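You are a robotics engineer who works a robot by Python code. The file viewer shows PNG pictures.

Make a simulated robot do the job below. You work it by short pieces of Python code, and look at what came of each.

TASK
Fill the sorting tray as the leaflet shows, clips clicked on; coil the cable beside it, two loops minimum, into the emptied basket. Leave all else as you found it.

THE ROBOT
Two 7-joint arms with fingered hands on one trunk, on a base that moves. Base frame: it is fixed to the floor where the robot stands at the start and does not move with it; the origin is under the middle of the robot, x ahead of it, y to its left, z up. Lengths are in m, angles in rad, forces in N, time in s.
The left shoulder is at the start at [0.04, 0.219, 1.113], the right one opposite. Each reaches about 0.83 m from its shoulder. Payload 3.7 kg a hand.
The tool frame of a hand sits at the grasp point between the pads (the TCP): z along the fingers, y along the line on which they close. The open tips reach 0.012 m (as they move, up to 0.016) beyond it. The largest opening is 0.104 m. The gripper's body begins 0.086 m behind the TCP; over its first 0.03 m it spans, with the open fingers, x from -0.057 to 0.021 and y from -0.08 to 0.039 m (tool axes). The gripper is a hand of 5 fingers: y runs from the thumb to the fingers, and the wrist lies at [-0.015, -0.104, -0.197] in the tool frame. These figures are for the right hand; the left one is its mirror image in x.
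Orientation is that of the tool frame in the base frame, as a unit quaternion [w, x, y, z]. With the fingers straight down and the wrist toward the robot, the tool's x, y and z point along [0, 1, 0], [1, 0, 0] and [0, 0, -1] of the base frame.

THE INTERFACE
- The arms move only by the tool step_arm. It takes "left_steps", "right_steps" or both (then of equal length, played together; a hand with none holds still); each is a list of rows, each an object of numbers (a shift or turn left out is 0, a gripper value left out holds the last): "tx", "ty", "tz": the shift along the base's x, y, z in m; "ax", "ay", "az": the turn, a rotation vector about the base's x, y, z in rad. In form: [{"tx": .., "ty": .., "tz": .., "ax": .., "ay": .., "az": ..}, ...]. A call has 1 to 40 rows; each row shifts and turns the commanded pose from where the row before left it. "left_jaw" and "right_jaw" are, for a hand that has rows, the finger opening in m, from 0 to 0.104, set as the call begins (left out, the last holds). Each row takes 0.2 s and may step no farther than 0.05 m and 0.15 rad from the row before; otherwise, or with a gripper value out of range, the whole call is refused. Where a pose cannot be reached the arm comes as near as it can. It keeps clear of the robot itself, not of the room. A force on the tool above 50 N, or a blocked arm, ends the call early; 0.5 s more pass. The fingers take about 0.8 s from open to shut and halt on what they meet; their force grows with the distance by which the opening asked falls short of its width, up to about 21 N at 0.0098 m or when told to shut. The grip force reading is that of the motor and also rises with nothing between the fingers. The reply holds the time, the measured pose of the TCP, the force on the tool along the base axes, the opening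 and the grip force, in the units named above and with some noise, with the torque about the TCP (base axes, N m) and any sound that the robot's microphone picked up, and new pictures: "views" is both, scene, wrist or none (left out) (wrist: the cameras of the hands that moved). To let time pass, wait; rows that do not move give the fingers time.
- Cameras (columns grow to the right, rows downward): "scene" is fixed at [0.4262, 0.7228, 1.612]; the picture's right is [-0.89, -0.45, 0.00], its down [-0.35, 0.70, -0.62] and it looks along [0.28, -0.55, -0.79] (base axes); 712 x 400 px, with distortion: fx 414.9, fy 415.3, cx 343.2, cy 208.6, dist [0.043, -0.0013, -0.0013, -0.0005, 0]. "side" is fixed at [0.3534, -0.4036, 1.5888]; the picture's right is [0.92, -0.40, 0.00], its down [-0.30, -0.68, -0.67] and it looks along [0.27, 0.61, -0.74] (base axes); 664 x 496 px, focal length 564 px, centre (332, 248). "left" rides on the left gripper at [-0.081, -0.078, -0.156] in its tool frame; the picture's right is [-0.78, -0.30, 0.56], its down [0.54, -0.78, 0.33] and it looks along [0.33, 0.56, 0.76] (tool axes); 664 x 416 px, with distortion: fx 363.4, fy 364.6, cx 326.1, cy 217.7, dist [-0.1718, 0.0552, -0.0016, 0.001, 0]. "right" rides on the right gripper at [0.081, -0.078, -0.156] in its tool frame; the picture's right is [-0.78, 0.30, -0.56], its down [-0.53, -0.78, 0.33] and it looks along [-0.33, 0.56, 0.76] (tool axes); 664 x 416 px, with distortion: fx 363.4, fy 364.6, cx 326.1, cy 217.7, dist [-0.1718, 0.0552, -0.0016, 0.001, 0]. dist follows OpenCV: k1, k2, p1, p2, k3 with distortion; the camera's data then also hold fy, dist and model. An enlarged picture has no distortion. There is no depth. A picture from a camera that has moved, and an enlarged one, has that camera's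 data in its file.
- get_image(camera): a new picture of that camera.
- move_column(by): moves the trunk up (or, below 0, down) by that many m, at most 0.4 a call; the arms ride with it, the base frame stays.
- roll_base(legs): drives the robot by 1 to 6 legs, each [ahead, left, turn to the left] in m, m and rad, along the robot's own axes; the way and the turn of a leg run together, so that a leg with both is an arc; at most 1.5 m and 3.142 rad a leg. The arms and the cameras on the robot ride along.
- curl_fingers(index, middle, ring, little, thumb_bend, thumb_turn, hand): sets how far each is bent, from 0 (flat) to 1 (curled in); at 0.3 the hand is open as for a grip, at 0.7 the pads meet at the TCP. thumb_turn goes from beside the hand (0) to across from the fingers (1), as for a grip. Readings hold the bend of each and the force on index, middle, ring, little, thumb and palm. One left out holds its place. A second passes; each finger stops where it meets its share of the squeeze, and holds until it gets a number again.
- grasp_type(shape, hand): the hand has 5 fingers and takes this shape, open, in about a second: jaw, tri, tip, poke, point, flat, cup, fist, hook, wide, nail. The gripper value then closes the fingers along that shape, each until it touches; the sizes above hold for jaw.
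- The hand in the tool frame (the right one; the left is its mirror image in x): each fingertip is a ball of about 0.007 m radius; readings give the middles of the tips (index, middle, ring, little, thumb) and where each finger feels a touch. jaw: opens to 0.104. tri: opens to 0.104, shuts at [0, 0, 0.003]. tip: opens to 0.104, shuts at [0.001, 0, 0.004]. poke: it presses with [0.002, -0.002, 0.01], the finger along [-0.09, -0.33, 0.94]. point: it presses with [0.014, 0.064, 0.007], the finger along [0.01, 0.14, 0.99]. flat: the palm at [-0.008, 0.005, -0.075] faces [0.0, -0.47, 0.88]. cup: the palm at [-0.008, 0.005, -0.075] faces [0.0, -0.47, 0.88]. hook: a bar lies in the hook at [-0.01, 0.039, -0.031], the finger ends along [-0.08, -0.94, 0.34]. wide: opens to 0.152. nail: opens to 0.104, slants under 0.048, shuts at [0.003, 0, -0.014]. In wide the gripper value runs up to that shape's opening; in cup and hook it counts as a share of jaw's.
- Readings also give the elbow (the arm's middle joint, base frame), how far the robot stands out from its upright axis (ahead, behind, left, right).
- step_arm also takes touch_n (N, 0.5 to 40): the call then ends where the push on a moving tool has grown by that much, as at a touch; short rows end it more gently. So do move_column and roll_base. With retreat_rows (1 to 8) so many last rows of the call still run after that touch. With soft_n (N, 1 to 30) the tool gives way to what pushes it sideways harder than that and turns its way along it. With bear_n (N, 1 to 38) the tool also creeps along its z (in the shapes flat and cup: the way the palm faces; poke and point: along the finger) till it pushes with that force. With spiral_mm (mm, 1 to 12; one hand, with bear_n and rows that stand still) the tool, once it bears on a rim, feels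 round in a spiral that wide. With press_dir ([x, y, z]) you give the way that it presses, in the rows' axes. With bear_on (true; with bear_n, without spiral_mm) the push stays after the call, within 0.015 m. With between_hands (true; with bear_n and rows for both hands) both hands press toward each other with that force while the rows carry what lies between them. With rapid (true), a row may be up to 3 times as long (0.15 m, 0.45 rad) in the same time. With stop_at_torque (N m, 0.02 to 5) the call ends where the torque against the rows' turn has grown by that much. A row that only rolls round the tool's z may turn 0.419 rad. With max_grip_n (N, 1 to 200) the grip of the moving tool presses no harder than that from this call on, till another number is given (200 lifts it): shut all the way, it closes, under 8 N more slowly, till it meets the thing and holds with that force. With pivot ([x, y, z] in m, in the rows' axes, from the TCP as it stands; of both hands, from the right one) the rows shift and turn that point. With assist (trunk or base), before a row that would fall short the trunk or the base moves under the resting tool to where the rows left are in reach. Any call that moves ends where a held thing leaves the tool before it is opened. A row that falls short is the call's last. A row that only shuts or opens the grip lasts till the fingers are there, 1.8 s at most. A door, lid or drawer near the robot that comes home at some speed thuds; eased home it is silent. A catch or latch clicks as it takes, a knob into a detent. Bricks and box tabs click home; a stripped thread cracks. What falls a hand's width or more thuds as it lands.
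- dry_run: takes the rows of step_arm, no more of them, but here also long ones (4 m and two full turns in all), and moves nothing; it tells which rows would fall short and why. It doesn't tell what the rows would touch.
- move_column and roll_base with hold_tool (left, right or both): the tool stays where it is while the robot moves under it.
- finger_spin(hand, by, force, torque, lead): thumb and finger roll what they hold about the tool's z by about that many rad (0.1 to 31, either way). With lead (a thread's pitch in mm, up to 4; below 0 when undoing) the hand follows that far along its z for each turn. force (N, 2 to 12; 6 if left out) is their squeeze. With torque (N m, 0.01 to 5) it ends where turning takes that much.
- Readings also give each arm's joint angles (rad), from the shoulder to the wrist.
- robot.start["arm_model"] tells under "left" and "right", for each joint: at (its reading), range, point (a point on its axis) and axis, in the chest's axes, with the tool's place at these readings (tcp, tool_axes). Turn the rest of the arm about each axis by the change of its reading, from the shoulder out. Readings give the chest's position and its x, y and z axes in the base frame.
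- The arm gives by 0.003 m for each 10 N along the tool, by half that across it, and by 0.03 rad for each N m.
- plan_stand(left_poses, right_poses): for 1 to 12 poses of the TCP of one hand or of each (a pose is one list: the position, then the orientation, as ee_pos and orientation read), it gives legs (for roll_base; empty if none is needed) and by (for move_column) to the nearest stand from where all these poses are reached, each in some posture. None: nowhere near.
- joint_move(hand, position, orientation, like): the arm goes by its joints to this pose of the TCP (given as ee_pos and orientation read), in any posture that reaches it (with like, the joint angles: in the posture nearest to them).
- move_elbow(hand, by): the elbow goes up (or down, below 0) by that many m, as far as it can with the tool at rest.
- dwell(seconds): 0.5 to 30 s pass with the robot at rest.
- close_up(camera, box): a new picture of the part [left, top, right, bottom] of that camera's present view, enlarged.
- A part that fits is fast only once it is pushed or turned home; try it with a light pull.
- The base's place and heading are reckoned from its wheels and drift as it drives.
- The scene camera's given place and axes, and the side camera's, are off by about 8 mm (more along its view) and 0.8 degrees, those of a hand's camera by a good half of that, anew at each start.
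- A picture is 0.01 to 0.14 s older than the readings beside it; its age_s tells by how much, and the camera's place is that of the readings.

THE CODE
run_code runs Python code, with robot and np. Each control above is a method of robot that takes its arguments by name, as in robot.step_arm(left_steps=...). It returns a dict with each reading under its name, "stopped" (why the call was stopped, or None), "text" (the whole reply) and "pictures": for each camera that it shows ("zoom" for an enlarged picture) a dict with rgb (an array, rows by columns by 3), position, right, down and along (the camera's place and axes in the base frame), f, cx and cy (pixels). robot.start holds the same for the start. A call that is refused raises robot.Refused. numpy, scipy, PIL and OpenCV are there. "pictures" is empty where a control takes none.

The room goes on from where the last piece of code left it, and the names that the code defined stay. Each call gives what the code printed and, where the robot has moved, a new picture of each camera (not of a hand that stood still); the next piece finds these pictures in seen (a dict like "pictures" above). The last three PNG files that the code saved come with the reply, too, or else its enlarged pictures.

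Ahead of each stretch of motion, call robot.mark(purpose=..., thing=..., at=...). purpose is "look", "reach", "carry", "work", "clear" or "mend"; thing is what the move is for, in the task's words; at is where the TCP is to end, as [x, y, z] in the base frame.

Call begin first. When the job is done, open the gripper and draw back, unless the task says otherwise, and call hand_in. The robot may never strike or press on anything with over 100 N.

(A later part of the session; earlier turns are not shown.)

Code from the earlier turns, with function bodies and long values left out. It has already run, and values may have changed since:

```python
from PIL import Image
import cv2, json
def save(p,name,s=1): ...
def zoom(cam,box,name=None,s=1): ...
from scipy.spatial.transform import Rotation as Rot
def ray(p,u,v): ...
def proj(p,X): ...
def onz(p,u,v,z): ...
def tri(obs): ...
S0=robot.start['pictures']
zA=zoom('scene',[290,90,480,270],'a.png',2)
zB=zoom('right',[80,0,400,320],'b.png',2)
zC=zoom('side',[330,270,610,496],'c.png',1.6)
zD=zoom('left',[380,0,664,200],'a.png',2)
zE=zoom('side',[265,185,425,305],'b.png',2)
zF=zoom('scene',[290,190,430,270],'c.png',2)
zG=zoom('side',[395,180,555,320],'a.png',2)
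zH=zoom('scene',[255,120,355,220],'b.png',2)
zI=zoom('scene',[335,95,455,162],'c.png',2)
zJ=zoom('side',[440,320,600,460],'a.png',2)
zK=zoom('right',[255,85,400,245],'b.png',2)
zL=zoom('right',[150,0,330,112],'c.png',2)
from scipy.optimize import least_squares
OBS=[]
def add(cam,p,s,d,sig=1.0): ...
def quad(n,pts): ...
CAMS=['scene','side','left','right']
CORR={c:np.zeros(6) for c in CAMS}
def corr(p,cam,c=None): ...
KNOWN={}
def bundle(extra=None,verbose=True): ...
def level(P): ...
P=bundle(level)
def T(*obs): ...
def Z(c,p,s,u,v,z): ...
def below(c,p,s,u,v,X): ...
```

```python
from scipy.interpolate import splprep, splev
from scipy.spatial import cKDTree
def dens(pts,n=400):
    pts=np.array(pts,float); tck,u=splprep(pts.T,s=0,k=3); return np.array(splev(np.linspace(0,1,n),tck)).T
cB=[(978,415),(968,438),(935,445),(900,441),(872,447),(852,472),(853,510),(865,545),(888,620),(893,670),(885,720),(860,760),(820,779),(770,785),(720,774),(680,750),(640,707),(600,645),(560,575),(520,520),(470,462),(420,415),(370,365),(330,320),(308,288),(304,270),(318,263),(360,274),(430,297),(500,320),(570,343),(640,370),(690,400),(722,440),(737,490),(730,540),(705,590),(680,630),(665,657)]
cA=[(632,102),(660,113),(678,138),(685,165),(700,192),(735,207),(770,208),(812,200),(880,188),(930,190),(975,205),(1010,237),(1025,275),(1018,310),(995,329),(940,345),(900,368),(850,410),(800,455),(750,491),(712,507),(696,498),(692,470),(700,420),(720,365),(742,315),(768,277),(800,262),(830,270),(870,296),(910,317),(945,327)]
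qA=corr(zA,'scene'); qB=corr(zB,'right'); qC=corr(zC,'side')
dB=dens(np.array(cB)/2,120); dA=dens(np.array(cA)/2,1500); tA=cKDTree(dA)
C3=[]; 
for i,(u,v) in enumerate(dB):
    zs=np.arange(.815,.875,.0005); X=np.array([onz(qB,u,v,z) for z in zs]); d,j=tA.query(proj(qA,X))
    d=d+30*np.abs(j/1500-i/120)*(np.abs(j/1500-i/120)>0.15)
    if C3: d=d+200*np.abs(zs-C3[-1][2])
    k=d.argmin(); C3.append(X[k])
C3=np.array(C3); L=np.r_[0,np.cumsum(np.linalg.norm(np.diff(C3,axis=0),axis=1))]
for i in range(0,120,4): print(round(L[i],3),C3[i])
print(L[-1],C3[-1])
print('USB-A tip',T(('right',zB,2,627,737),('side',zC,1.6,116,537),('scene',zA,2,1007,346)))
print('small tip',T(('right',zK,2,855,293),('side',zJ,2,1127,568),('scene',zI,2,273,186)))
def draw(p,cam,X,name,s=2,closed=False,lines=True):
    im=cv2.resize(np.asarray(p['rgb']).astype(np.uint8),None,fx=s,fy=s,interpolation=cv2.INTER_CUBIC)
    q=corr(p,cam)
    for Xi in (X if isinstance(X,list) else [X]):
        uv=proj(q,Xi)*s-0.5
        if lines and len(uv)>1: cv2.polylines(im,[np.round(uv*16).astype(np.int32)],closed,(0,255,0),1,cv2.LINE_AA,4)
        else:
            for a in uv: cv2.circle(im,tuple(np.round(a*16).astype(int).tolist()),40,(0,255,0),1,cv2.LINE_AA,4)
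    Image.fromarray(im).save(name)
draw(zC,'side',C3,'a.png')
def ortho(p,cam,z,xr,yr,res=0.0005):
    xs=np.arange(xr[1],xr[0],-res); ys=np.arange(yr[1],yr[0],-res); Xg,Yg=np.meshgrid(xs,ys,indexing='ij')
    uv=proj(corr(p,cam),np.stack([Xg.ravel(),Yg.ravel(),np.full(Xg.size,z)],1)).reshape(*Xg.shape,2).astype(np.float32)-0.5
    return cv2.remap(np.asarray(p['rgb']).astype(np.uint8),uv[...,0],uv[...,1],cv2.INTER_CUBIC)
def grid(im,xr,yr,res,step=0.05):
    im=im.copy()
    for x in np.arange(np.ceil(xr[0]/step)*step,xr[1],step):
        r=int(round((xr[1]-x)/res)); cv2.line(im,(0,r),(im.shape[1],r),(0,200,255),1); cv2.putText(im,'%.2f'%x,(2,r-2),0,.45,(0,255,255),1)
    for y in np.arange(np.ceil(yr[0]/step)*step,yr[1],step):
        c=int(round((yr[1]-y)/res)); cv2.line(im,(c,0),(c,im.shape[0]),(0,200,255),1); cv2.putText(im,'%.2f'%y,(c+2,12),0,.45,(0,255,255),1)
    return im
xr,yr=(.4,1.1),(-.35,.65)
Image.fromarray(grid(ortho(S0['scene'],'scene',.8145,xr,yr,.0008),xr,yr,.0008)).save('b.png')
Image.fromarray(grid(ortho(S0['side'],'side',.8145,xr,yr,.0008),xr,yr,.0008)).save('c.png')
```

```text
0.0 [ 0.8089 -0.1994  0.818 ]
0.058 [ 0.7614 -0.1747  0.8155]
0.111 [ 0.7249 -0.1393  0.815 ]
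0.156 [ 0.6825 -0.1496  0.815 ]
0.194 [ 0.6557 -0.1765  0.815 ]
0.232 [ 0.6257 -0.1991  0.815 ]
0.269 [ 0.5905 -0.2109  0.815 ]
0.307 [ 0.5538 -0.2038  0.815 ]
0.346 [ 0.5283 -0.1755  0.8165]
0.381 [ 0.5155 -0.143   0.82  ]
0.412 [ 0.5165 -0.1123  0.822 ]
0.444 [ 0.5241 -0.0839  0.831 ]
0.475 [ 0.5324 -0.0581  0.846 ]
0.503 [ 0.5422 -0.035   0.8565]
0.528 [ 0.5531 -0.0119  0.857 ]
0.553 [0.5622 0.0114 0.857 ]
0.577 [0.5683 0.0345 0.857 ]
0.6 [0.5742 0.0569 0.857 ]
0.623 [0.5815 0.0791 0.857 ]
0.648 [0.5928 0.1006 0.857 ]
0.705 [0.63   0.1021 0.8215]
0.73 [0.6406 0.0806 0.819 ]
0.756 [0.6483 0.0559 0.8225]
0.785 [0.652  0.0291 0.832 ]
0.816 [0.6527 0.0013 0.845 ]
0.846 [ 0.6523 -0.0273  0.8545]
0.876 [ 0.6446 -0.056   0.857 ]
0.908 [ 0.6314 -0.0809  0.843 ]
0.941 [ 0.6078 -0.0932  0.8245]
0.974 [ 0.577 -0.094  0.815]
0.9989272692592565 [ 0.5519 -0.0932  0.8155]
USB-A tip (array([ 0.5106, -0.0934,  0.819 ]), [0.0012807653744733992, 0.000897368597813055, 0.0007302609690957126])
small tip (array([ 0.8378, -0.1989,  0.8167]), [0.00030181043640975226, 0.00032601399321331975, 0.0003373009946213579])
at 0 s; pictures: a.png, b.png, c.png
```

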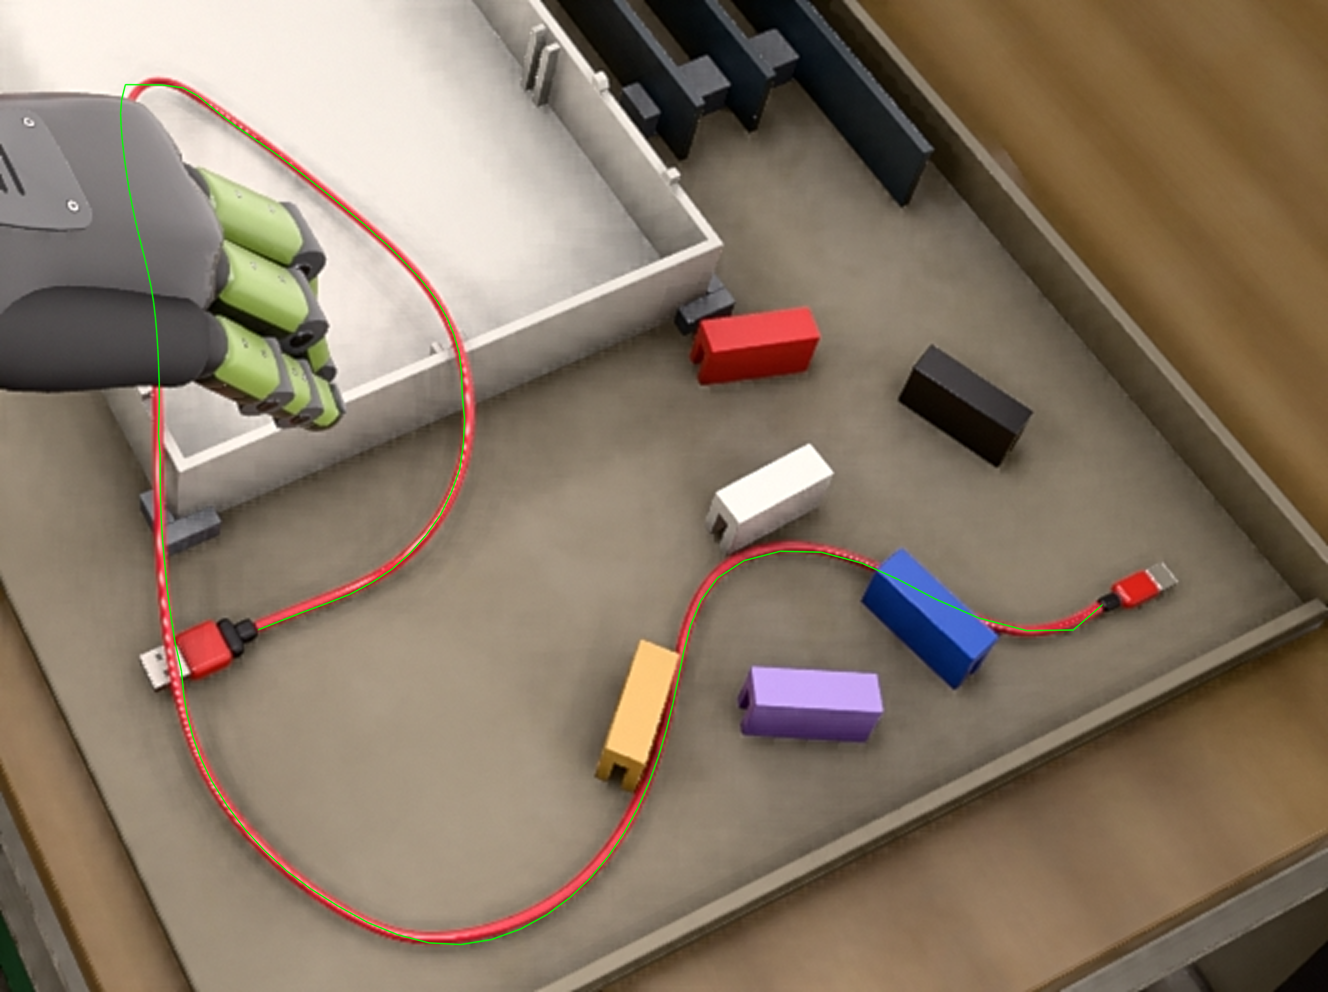

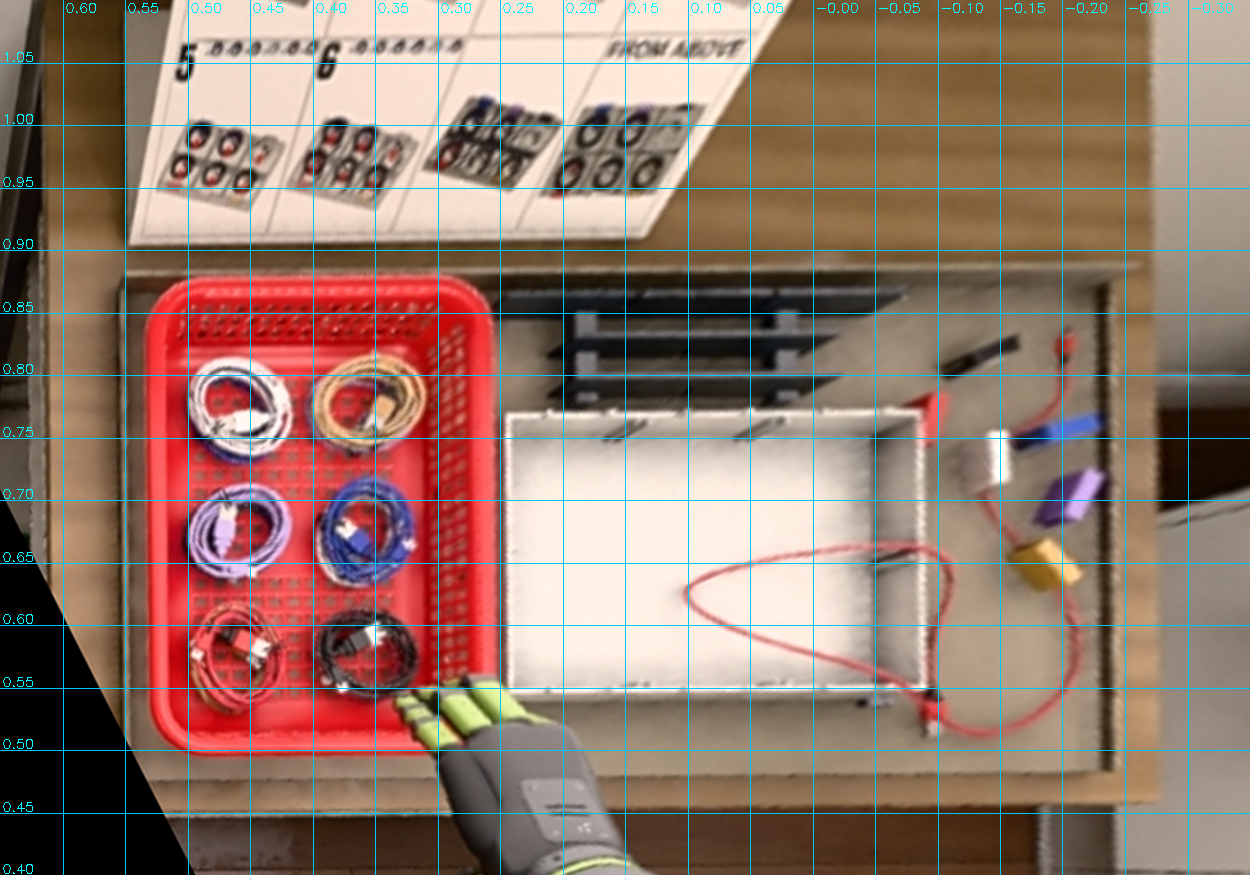

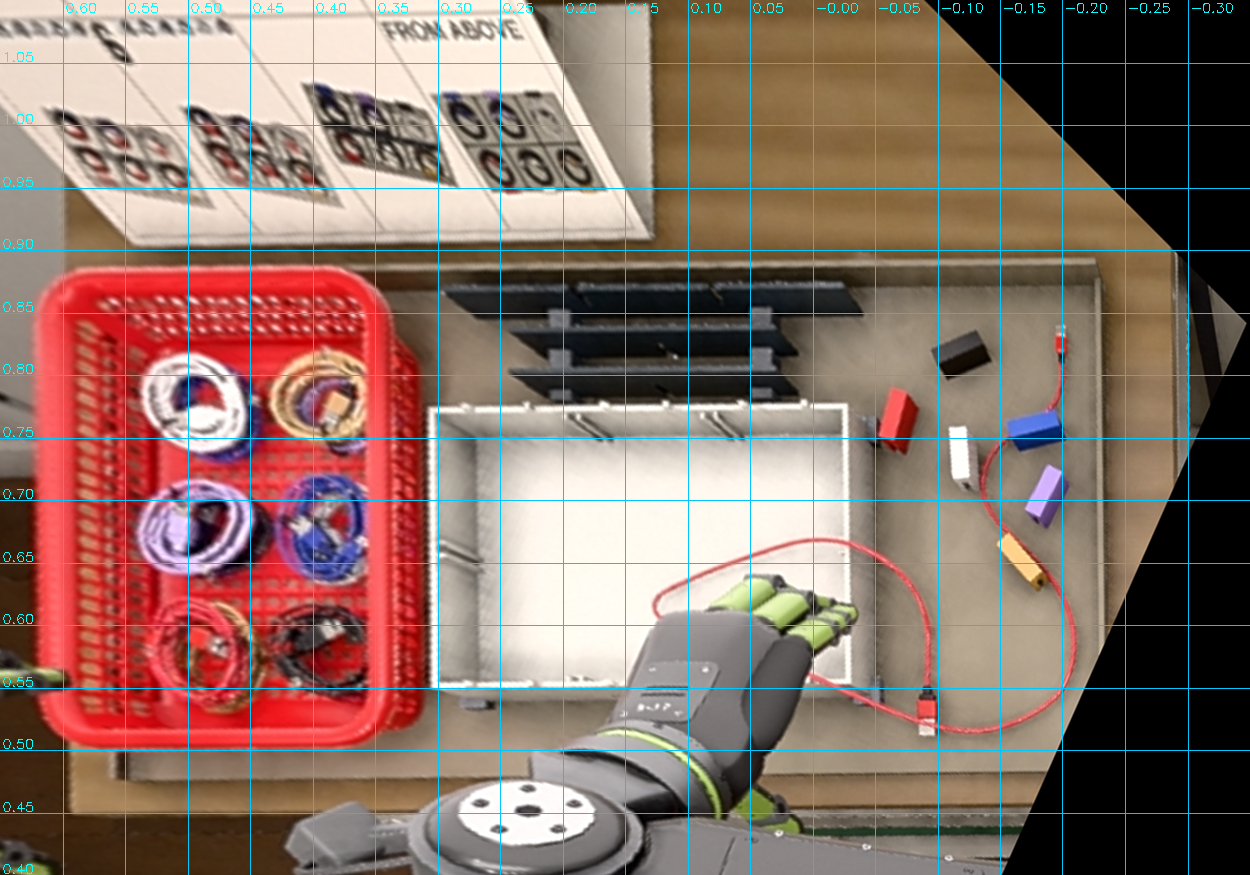

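```python
zM=zoom('scene',[340,220,660,400],'a.png',1.8)
zN=zoom('side',[30,250,360,496],'b.png',1.6)
zO=zoom('left',[250,180,664,416],'c.png',1.6)
print('base front (z=.25)',Z('scene',S0['scene'],1,478,345,.25),Z('scene',S0['scene'],1,478,345,.3),Z('scene',S0['scene'],1,640,385,.3))
print('leaflet top right',T(('scene',S0['scene'],1,207,75),('side',S0['side'],1,604,98)))
print('leaflet bottom right',T(('scene',S0['scene'],1,277,175),('side',S0['side'],1,497,236)))
print('table corner',Z('scene',zA,2,1168,196,.81), Z('scene',S0['scene'],1,291,74,.81))
qd=[0,.7071,.7071,0]
for nm,kw in [('div L',dict(left_poses=[[.846,.112,.845]+qd,[.846,.112,.92]+qd,[.55,.215,.86]+qd,[.78,.47,.83]+qd,[.57,.47,.83]+qd])),('div R',dict(right_poses=[[.846,.112,.845]+qd,[.846,.112,.92]+qd,[.543,.215,.86]+qd,[.81,-.12,.83]+qd,[.53,-.09,.82]+qd]))]:
    print(nm,robot.plan_stand(**kw)['text'])
```

```text
base front (z=.25) [0.2472 0.0672 0.25  ] [0.2536 0.0914 0.3   ] [-0.2022 -0.0133  0.3   ]
leaflet top right (array([1.0592, 0.1368, 1.0672]), [0.00135671200507269, 0.0013567120050730437])
leaflet bottom right (array([0.9159, 0.1325, 0.8097]), [0.0002005647411134673, 0.00020056474111352209])
table corner [ 0.4597 -0.2809  0.81  ] [ 1.1211 -0.2753  0.81  ]
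div L legs: [[0.15, 0.15, 0.0], [0.0, 0.0, -0.524]]
by: 0.1
div R legs: [[0.15, 0.15, 0.0], [0.0, 0.0, 0.524]]
by: 0.1
at 0 s; pictures: scene, side, a.png, b.png, c.png
```

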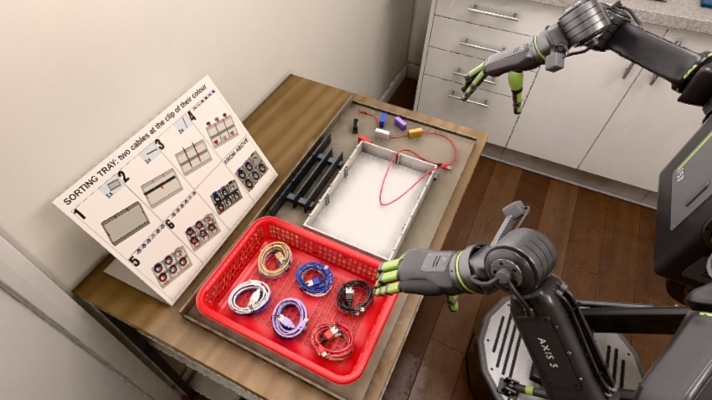

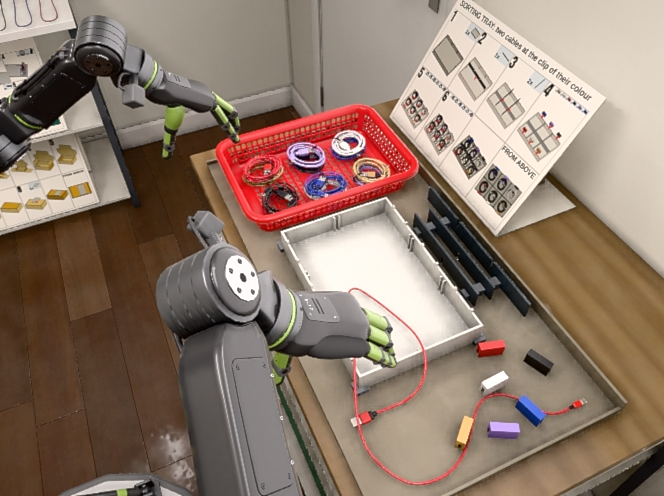

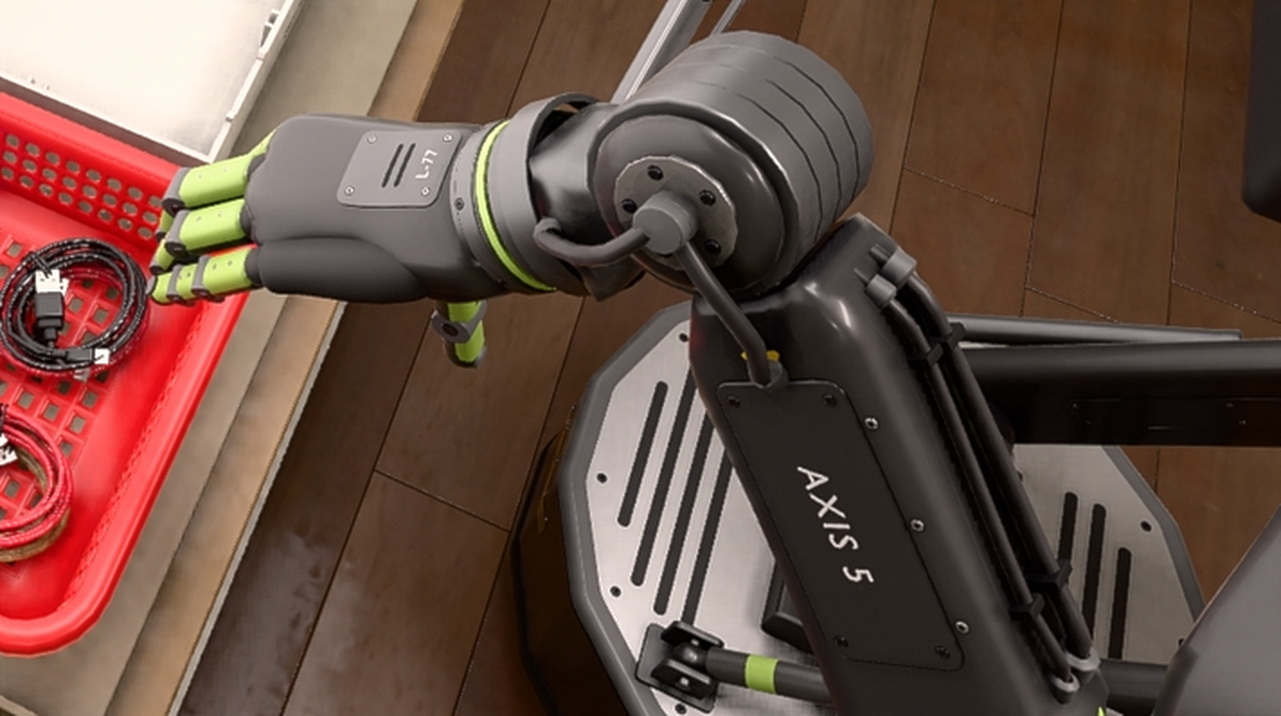

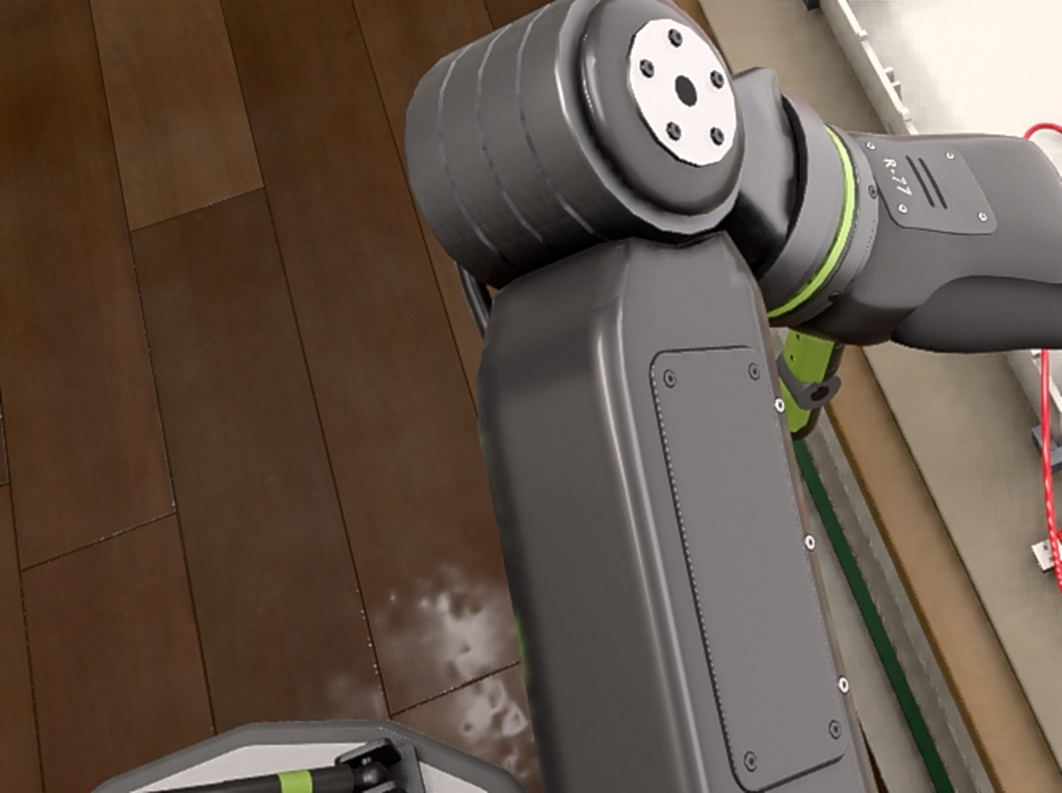

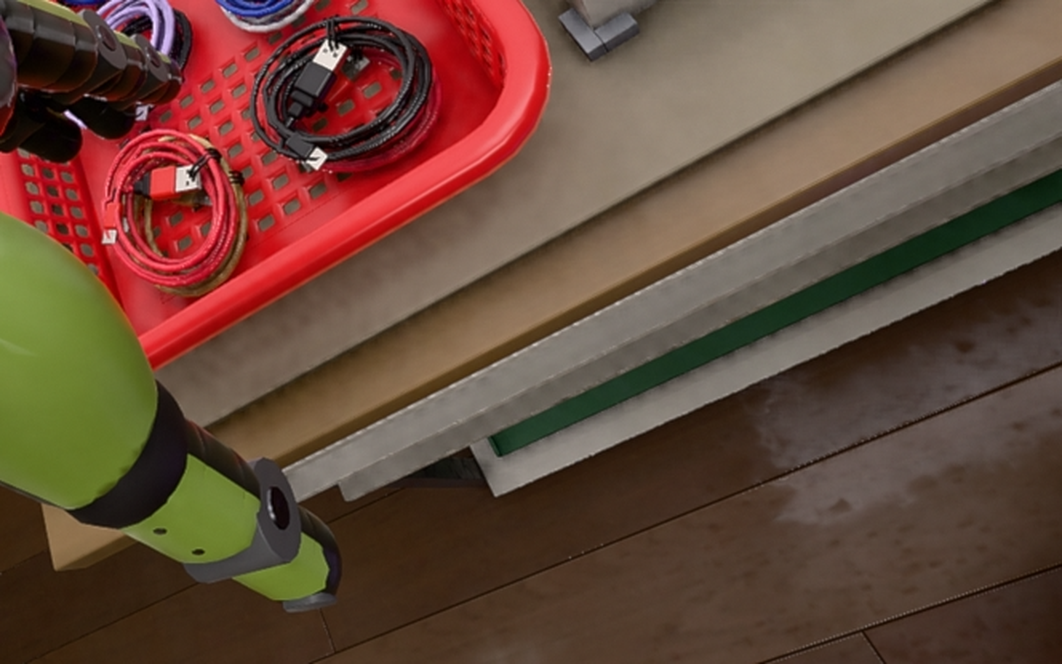

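```python
import time, os
print(os.cpu_count())
AM=robot.start['arm_model']
def fk(h,q,allpts=False):
    m=AM[h]; R=np.eye(3); t=np.zeros(3); pts=[]; axs=[]
    for a,p,q0,qi in zip(m['axis'],m['point'],m['at'],q):
        a=np.array(a)/np.linalg.norm(a); p=np.array(p); pts.append(R@p+t); axs.append(R@a)
        Ri=Rot.from_rotvec(a*(qi-q0)).as_matrix(); t=R@(p-Ri@p)+t; R=R@Ri
    x=R@np.array(m['tcp'])+t; Rt=R@np.array(m['tool_axes']).T
    return (x,Rt,np.array(pts),np.array(axs)) if allpts else (x,Rt)
R0=np.array([[0,1,0],[1,0,0],[0,0,-1.]])
def Rz(d): return Rot.from_euler('z',d,degrees=True).as_matrix()
def Ry(d): return Rot.from_euler('y',d,degrees=True).as_matrix()
def Rx(d): return Rot.from_euler('x',d,degrees=True).as_matrix()
def ik(h,x,R,q0,chest):
    rg=np.array(AM[h]['range']); q=np.array(q0,float); x=np.array(x)-chest
    for it in range(150):
        xc,Rc,pts,axs=fk(h,q,True)
        e=np.r_[x-xc,0.3*Rot.from_matrix(R@Rc.T).as_rotvec()]
        J=np.vstack([np.cross(axs,xc-pts).T,0.3*axs.T])
        Ji=J.T@np.linalg.inv(J@J.T+1e-4*np.eye(6))
        mid=rg.mean(1); hw=(rg[:,1]-rg[:,0])/2; g=-0.15*((q-mid)/hw)**5*(it<110)
        dq=Ji@e+(np.eye(7)-Ji@J)@g; dq*=min(1,0.3/np.abs(dq).max()); q=np.clip(q+dq,rg[:,0]+.02,rg[:,1]-.02)
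    return q,np.linalg.norm(e),pts[3]+chest
tests={'right':[('plug',[.535,-.093,.82],90),('cable hi',[.5,.06,1.3],30),('cable end',[.49,.44,.82],0),('long',[.846,.112,.843],0),('long up',[.846,.112,.90],0),('cross',[.648,.163,.845],90),('cross',[.648,.06,.845],90),('red',[.757,-.073,.83],74),('white',[.727,-.125,.83],94),('black',[.81,-.123,.83],23),('gold',[.645,-.172,.83],131),('gold',[.645,-.172,.83],-49),('nearL',[.542,.214,.857],0),('nearR',[.545,.005,.857],0),('farL',[.751,.216,.857],0)],
'left':[('b1',[.78,.47,.84],-45),('b2',[.78,.37,.84],-45),('b3',[.575,.47,.84],-45),('b4',[.575,.37,.84],-45),('t1',[.70,.007,.83],-45),('t2',[.595,.007,.83],-45),('t3',[.595,.215,.83],-45),('t1',[.70,.007,.83],0)]}
for chest in ([.15,.2,1.11],[.15,.2,1.2]):
    print(chest)
    for h in tests:
        for nm,x,yaw in tests[h]:
            q,e,el=ik(h,x,Rz(yaw)@R0,AM[h]['at'],np.array(chest)); print('  ',h,nm,yaw,np.round(q,2),round(e,4),np.round(el,2))
```

```text
2
[0.15, 0.2, 1.11]
   right plug 90 [ 0.5   0.85 -0.28  1.69 -1.57  1.68 -2.98] 0.3891 [ 0.31 -0.26  0.93]
   right cable hi 30 [ 2.41  0.71 -1.29  1.62 -1.16  1.75 -2.53] 0.0 [ 0.35 -0.21  1.3 ]
   right cable end 0 [ 1.32 -0.38 -1.71  1.39 -2.4   1.7  -1.28] 0.0543 [0.47 0.12 1.04]
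   right long 0 [ 1.53  0.2  -1.79  0.87 -1.95  0.9  -2.26] 0.0 [ 0.5  -0.06  1.09]
   right long up 0 [ 1.62  0.22 -1.76  0.91 -1.89  0.99 -2.3 ] 0.0 [ 0.5  -0.07  1.12]
   right cross 90 [ 1.15  0.41 -1.09  1.36 -1.57  1.3  -2.98] 0.2838 [ 0.46 -0.13  1.  ]
   right cross 90 [ 1.04  0.56 -0.87  1.36 -1.57  1.46 -2.98] 0.3381 [ 0.43 -0.18  0.98]
   right red 74 [ 1.36  0.36 -0.89  0.22 -1.53  1.44 -2.98] 0.5261 [ 0.49 -0.11  1.07]
   right white 94 [ 1.43  0.35 -0.91  0.05 -1.56  1.67 -2.98] 0.6113 [ 0.48 -0.13  1.07]
   right black 23 [ 1.33  0.73 -1.38  0.93 -1.57  0.86 -2.98] 0.1296 [ 0.43 -0.22  1.06]
   right gold 131 [ 1.35  0.42 -1.06  0.22 -1.59  1.95 -2.98] 0.7599 [ 0.47 -0.15  1.05]
   right gold -49 [ 1.48  1.09 -1.73  1.87 -2.33  1.45 -1.38] 0.0 [ 0.35 -0.29  1.09]
   right nearL 0 [ 1.79  0.19 -1.97  2.11 -2.18  1.41 -1.09] 0.0 [ 0.5  -0.06  1.17]
   right nearR 0 [ 1.37  1.07 -1.59  2.4  -2.42  1.38 -1.72] 0.0 [ 0.35 -0.29  1.08]
   right farL 0 [ 1.62  0.15 -1.84  1.29 -2.1   1.11 -1.79] 0.0 [ 0.5  -0.05  1.12]
   left b1 -45 [ 1.08  0.63 -0.79  1.03  1.36 -1.2  -0.63] 0.0 [0.43 0.59 1.  ]
   left b2 -45 [ 1.1   0.52 -0.9   1.14  1.25 -1.15 -0.38] 0.0 [0.45 0.56 0.99]
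   left b3 -45 [ 0.46  1.17 -0.5   2.02  1.36 -1.08 -0.19] 0.0 [0.26 0.71 1.  ]
   left b4 -45 [ 0.76  0.99 -0.85  2.12  1.12 -1.14  0.16] 0.0 [0.33 0.68 0.99]
   left t1 -45 [ 1.28 -0.18 -1.38  0.95  0.98 -0.98  0.37] 0.0 [0.49 0.34 1.03]
   left t2 -45 [ 1.23 -0.05 -1.45  1.46  0.79 -1.17  0.76] 0.0 [0.49 0.38 1.01]
   left t3 -45 [ 1.04  0.56 -1.22  1.96  0.86 -1.21  0.52] 0.0 [0.43 0.57 0.98]
   left t1 0 [ 1.32 -0.36 -1.49  0.83  0.67 -1.32  1.28] 0.0 [0.47 0.29 1.04]
[0.15, 0.2, 1.2]
   right plug 90 [ 0.48  0.86 -0.5   1.52 -1.57  1.45 -2.98] 0.4475 [ 0.3  -0.26  1.02]
   right cable hi 30 [ 2.25  0.86 -1.27  1.95 -1.24  1.61 -2.41] 0.0 [ 0.36 -0.25  1.34]
   right cable end 0 [ 1.03 -0.38 -1.76  1.25 -2.68  1.61 -1.36] 0.0489 [0.43 0.12 1.05]
   right long 0 [ 1.37  0.12 -1.82  0.69 -2.    0.75 -2.27] 0.0 [ 0.5  -0.04  1.13]
   right long up 0 [ 1.47  0.18 -1.8   0.82 -1.97  0.85 -2.25] 0.0 [ 0.5  -0.06  1.17]
   right cross 90 [ 1.06  0.38 -1.18  1.21 -1.57  1.15 -2.98] 0.3323 [ 0.46 -0.12  1.06]
   right cross 90 [ 0.96  0.52 -0.97  1.2  -1.57  1.3  -2.98] 0.3907 [ 0.43 -0.16  1.05]
   right red 74 [ 1.24  0.32 -0.85  0.14 -1.53  1.33 -2.98] 0.5288 [ 0.47 -0.12  1.1 ]
   right white 94 [ 1.17  0.46 -0.87  0.36 -1.52  1.53 -2.98] 0.6607 [ 0.48 -0.11  1.12]
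   right black 23 [ 1.16  0.61 -1.26  0.72 -1.57  0.76 -2.98] 0.1853 [ 0.44 -0.19  1.1 ]
   right gold 131 [ 1.28  0.3  -1.07  0.05 -1.58  1.8  -2.98] 0.7979 [ 0.48 -0.12  1.11]
   right gold -49 [ 1.27  1.02 -1.75  1.75 -2.49  1.3  -1.27] 0.0 [ 0.36 -0.28  1.14]
   right nearL 0 [ 1.54  0.17 -2.06  2.   -2.44  1.41 -1.06] 0.0 [ 0.5  -0.06  1.18]
   right nearR 0 [ 1.03  1.03 -1.56  2.28 -2.72  1.28 -1.71] 0.0 [ 0.34 -0.28  1.11]
   right farL 0 [ 1.45  0.1  -1.89  1.18 -2.25  1.01 -1.73] 0.0 [ 0.5  -0.03  1.15]
   left b1 -45 [ 0.93  0.52 -0.66  0.87  1.27 -1.1  -0.8 ] 0.0 [0.42 0.57 1.05]
   left b2 -45 [ 0.94  0.43 -0.81  1.    1.16 -1.03 -0.53] 0.0 [0.44 0.54 1.04]
   left b3 -45 [ 0.25  1.03 -0.46  1.9   1.22 -0.98 -0.32] 0.0 [0.25 0.69 1.04]
   left b4 -45 [ 0.45  0.87 -0.74  2.    0.94 -1.04  0.01] 0.0 [0.3  0.65 1.01]
   left t1 -45 [ 1.11 -0.24 -1.37  0.76  0.88 -0.83  0.27] 0.0 [0.46 0.32 1.07]
   left t2 -45 [ 0.97 -0.08 -1.4   1.33  0.57 -1.07  0.65] 0.0 [0.45 0.37 1.03]
   left t3 -45 [ 0.72  0.49 -1.08  1.84  0.66 -1.13  0.34] 0.0 [0.39 0.55 0.99]
   left t1 0 [ 1.13 -0.38 -1.48  0.62  0.5  -1.14  1.26] 0.0411 [0.45 0.28 1.08]
at 0 s; pictures: none, as the robot has not moved
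```

```python
qalt=np.array([1.1,0.6,-1.0,1.5,1.1,-1.3,0.8])
tR=[('plug',[.535,-.093,.82],Rz(90)),('cable hi',[.5,.06,1.3],Rz(30)),('cable end',[.49,.42,.83],Rx(30)@Rz(10)),('long',[.846,.112,.843],Rz(0)),('long up',[.846,.112,.90],Rz(0)),('cross',[.648,.163,.845],Rz(90)),('cross',[.648,.06,.845],Rz(90)),('red',[.757,-.073,.83],Rz(74)),('white',[.727,-.125,.83],Rz(94)),('black',[.81,-.123,.83],Rz(23)),('blue',[.75,-.18,.83],Rz(14)),('gold',[.645,-.172,.83],Rz(-49)),('nearL',[.542,.214,.857],Rz(0)),('nearR',[.545,.005,.857],Rz(0)),('farL',[.751,.216,.857],Rz(0))]
for chest in ([.15,.2,1.11],[.15,.17,1.18]):
    print(chest)
    for nm,x,Rr in tR:
        q,e,el=ik('right',x,Rr@R0,qalt,np.array(chest)); print('  ',nm,np.round(q,2),round(e,4),np.round(el,2))
def quat(R):
    q=Rot.from_matrix(R).as_quat(); return [float(q[3]),float(q[0]),float(q[1]),float(q[2])]
def mat(q): return Rot.from_quat([q[1],q[2],q[3],q[0]]).as_matrix()
print(robot.dry_run(right_steps=[dict(tx=.06,ty=.01,tz=-.1,az=1.57),dict(tz=-.1)])['text'])
```

```text
[0.15, 0.2, 1.11]
   plug [ 0.71  1.21 -0.81  1.79  1.88 -1.29 -1.19] 0.0 [ 0.28 -0.31  1.02]
   cable hi [ 2.42  0.72 -1.31  1.62  1.99 -1.74  0.6 ] 0.0 [ 0.35 -0.21  1.3 ]
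   cable end [ 0.75 -0.06 -1.37  1.88  0.09 -1.43  1.59] 0.0 [0.41 0.02 0.88]
   long [ 1.3   0.18 -1.22  0.87  0.77 -1.11  0.71] 0.0 [ 0.49 -0.06  1.03]
   long up [ 1.41  0.2  -1.25  0.91  0.86 -1.19  0.71] 0.0 [ 0.5  -0.07  1.07]
   cross [ 1.17  0.47 -1.16  1.44  1.61 -1.24 -0.75] 0.0 [ 0.46 -0.15  1.  ]
   cross [ 1.13  0.69 -1.09  1.47  1.72 -1.31 -0.94] 0.0 [ 0.42 -0.21  1.01]
   red [ 1.2   0.57 -0.92  0.75  1.65 -1.41 -1.26] 0.0 [ 0.45 -0.18  1.02]
   white [ 1.3   0.53 -1.01  0.44  1.72 -1.67 -1.77] 0.0 [ 0.46 -0.17  1.05]
   black [ 1.13  0.67 -0.93  0.95  1.26 -1.03 -0.29] 0.0 [ 0.43 -0.2   1.01]
   blue [ 1.01  0.94 -0.93  1.29  1.23 -0.99 -0.02] 0.0 [ 0.36 -0.27  1.01]
   gold [ 1.19  1.09 -1.37  1.87  0.72 -1.55  1.66] 0.0 [ 0.34 -0.29  1.05]
   nearL [ 1.59  0.25 -1.79  2.11  0.86 -1.58  1.92] 0.0 [ 0.5  -0.08  1.11]
   nearR [ 1.17  1.06 -1.36  2.4   0.7  -1.45  1.34] 0.0 [ 0.35 -0.29  1.05]
   farL [ 1.36  0.16 -1.43  1.29  0.76 -1.33  1.17] 0.0 [ 0.5  -0.05  1.05]
[0.15, 0.17, 1.18]
   plug [ 0.6   1.09 -0.85  1.74  1.75 -1.18 -1.21] 0.0 [ 0.29 -0.33  1.06]
   cable hi [ 2.3   0.75 -1.3   1.88  1.92 -1.61  0.77] 0.0 [ 0.37 -0.25  1.35]
   cable end [ 0.56 -0.13 -1.36  1.65 -0.08 -1.23  1.51] 0.0 [0.36 0.01 0.92]
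   long [ 1.21  0.05 -1.21  0.67  0.68 -0.96  0.72] 0.0 [ 0.49 -0.05  1.07]
   long up [ 1.29  0.1  -1.23  0.79  0.74 -1.08  0.74] 0.0 [ 0.5  -0.06  1.1 ]
   cross [ 1.04  0.37 -1.15  1.32  1.5  -1.17 -0.82] 0.0 [ 0.45 -0.15  1.03]
   cross [ 0.99  0.59 -1.08  1.39  1.61 -1.23 -0.98] 0.0 [ 0.42 -0.21  1.04]
   red [ 1.08  0.47 -0.85  0.67  1.56 -1.32 -1.33] 0.0 [ 0.45 -0.18  1.06]
   white [ 1.2   0.42 -0.88  0.33  1.6  -1.58 -1.85] 0.0 [ 0.47 -0.17  1.08]
   black [ 1.03  0.58 -0.92  0.89  1.2  -0.9  -0.29] 0.0 [ 0.43 -0.21  1.05]
   blue [ 0.89  0.86 -0.95  1.26  1.13 -0.87  0.04] 0.0 [ 0.37 -0.28  1.05]
   gold [ 0.95  0.96 -1.27  1.8   0.55 -1.53  1.72] 0.0 [ 0.35 -0.3   1.07]
   nearL [ 1.26  0.18 -1.73  1.96  0.59 -1.65  1.81] 0.0 [ 0.49 -0.09  1.08]
   nearR [ 0.88  0.92 -1.32  2.31  0.44 -1.46  1.35] 0.0 [ 0.35 -0.29  1.05]
   farL [ 1.19  0.04 -1.38  1.12  0.57 -1.26  1.15] 0.0 [ 0.48 -0.04  1.07]
right hand would fall short: row 1, 2 (row 1: joint 7 at its end (1 is at the shoulder); short by 0.05 m and 0.681 rad; another posture of the arm reaches the last pose; with assist the robot looks for a place from which the rows are in reach)
right fingertips at the last pose, as now bent (base frame): [[0.528, -0.037, 0.833], [0.545, -0.036, 0.832], [0.562, -0.036, 0.836], [0.577, -0.038, 0.855], [0.534, -0.154, 0.834]]
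at 0 s; pictures: scene, side
```

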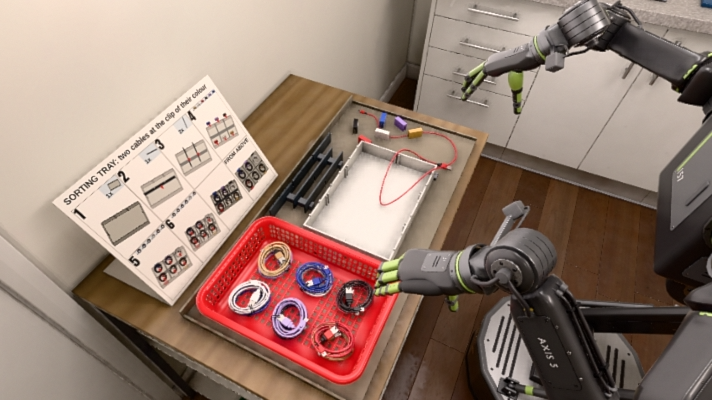

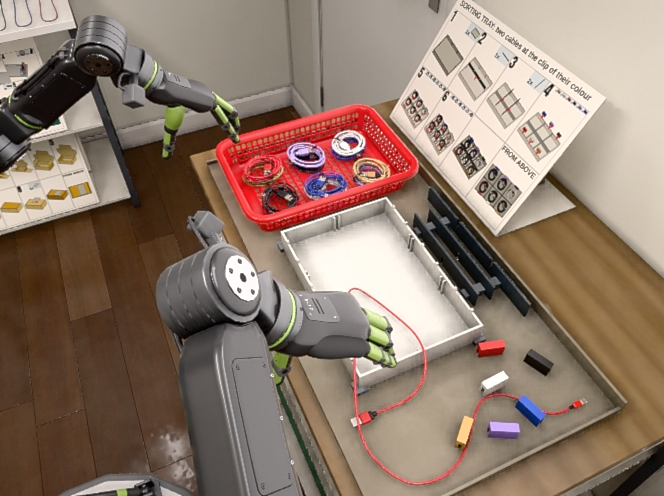

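```python
import shutil; print(shutil.which('gcc'),shutil.which('cc'))
zP=zoom('left',[540,0,664,80],None)
def redmask(p):
    im=np.asarray(p['rgb']).astype(float); R_,G_,B_=im[...,0],im[...,1],im[...,2]
    return (R_>120)&(R_>1.9*G_)&(R_>1.6*B_)
def skel_pts(p):
    m=redmask(p).astype(np.uint8); d=cv2.distanceTransform(m,cv2.DIST_L2,5); d=cv2.GaussianBlur(d,(0,0),0.8)
    mx=cv2.dilate(d,np.ones((3,3))); vv,uu=np.nonzero((d>=mx*0.9)&(m>0)); return np.stack([uu+.5,vv+.5],1)
def resample(X,n):
    L=np.r_[0,np.cumsum(np.linalg.norm(np.diff(X,axis=0),axis=1))]; s=np.linspace(0,L[-1],n)
    return np.stack([np.interp(s,L,X[:,i]) for i in range(3)],1),L[-1]
def fit_cable(X0,views,n=70,ends=None,ws=600,cap=6):
    X,_=resample(X0,n); trees=[(corr(p,c),skel_pts(p)) for c,p in views]; trees=[(q,s,cKDTree(s)) for q,s in trees]
    for it in range(12):
        tg=[]
        for q,s,t in trees:
            uv=proj(q,X); d,j=t.query(uv,k=3); H,W=q['rgb'].shape[:2]
            ok=(d[:,0]<cap*(2 if it<6 else 1))&(uv[:,0]>3)&(uv[:,1]>3)&(uv[:,0]<W-3)&(uv[:,1]<H-3)
            tt=np.gradient(uv,axis=0); nn=np.stack([-tt[:,1],tt[:,0]],1); nn/=np.linalg.norm(nn,axis=1)[:,None]+1e-9
            tg.append((q,s[j].mean(1),nn,ok))
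        Xp=X.copy()
        def f(x):
            Y=x.reshape(-1,3); r=[(((proj(q,Y)-m)*nn).sum(1)*ok) for q,m,nn,ok in tg]
            r.append(ws*np.diff(Y,3,axis=0).ravel()); r.append(100*(Y-Xp).ravel()); r.append(3000*np.minimum(0,Y[:,2]-.8158))
            if ends is not None: r.append(2000*(Y[[0,-1]]-ends).ravel())
            return np.concatenate(r)
        X=least_squares(f,X.ravel(),max_nfev=4).x.reshape(-1,3); X,Ln=resample(X,n)
    return X,Ln
e0=T(('right',zK,2,831,355),('side',zJ,2,1013,623),('scene',zI,2,378,219))[0]; e1=T(('right',zB,2,665,657),('side',zC,1.6,204,503),('scene',zA,2,945,327))[0]
C3b=C3.copy(); i0=np.searchsorted(L,.53); i1=np.searchsorted(L,.70)
for i in range(i0,i1): C3b[i]=onz(qB,*dB[i],np.interp(i,[i0,i1],[.857,.828]))
CX,Ln=fit_cable(C3b,[('scene',zA),('right',zB),('side',zC),('left',zP),('scene',zF)],ends=np.array([e0,e1]))
print(Ln,e0,e1)
for i in range(24,70,2): print(round(i/69*Ln,3),CX[i])
draw(zA,'scene',CX,'a.png')
zQ=zoom('scene',[190,205,410,390],'b.png',2)
zR=zoom('side',[205,95,425,240],'c.png',2)
```

```text
None None
0.9888927321692038 [ 0.8085 -0.1989  0.8168] [ 0.5503 -0.0929  0.8171]
0.344 [ 0.5276 -0.1746  0.8171]
0.373 [ 0.5166 -0.1483  0.8187]
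0.401 [ 0.5145 -0.1201  0.822 ]
0.43 [ 0.5201 -0.0934  0.8307]
0.459 [ 0.5277 -0.0683  0.8423]
0.487 [ 0.5378 -0.0438  0.8531]
0.516 [ 0.5491 -0.0184  0.86  ]
0.545 [0.558  0.0086 0.8636]
0.573 [0.5655 0.0362 0.8645]
0.602 [0.5742 0.0633 0.8615]
0.631 [0.5862 0.0881 0.8541]
0.659 [0.6031 0.1074 0.8418]
0.688 [0.6242 0.108  0.8251]
0.717 [0.639  0.0851 0.8192]
0.745 [0.6469 0.058  0.8234]
0.774 [0.651  0.0311 0.8324]
0.803 [0.6526 0.0048 0.8436]
0.831 [ 0.6522 -0.0223  0.8529]
0.86 [ 0.6481 -0.0503  0.8548]
0.889 [ 0.6373 -0.0751  0.8464]
0.917 [ 0.6183 -0.0899  0.8312]
0.946 [ 0.593  -0.0939  0.8191]
0.975 [ 0.5646 -0.093   0.8163]
at 0 s; pictures: a.png, b.png, c.png
```

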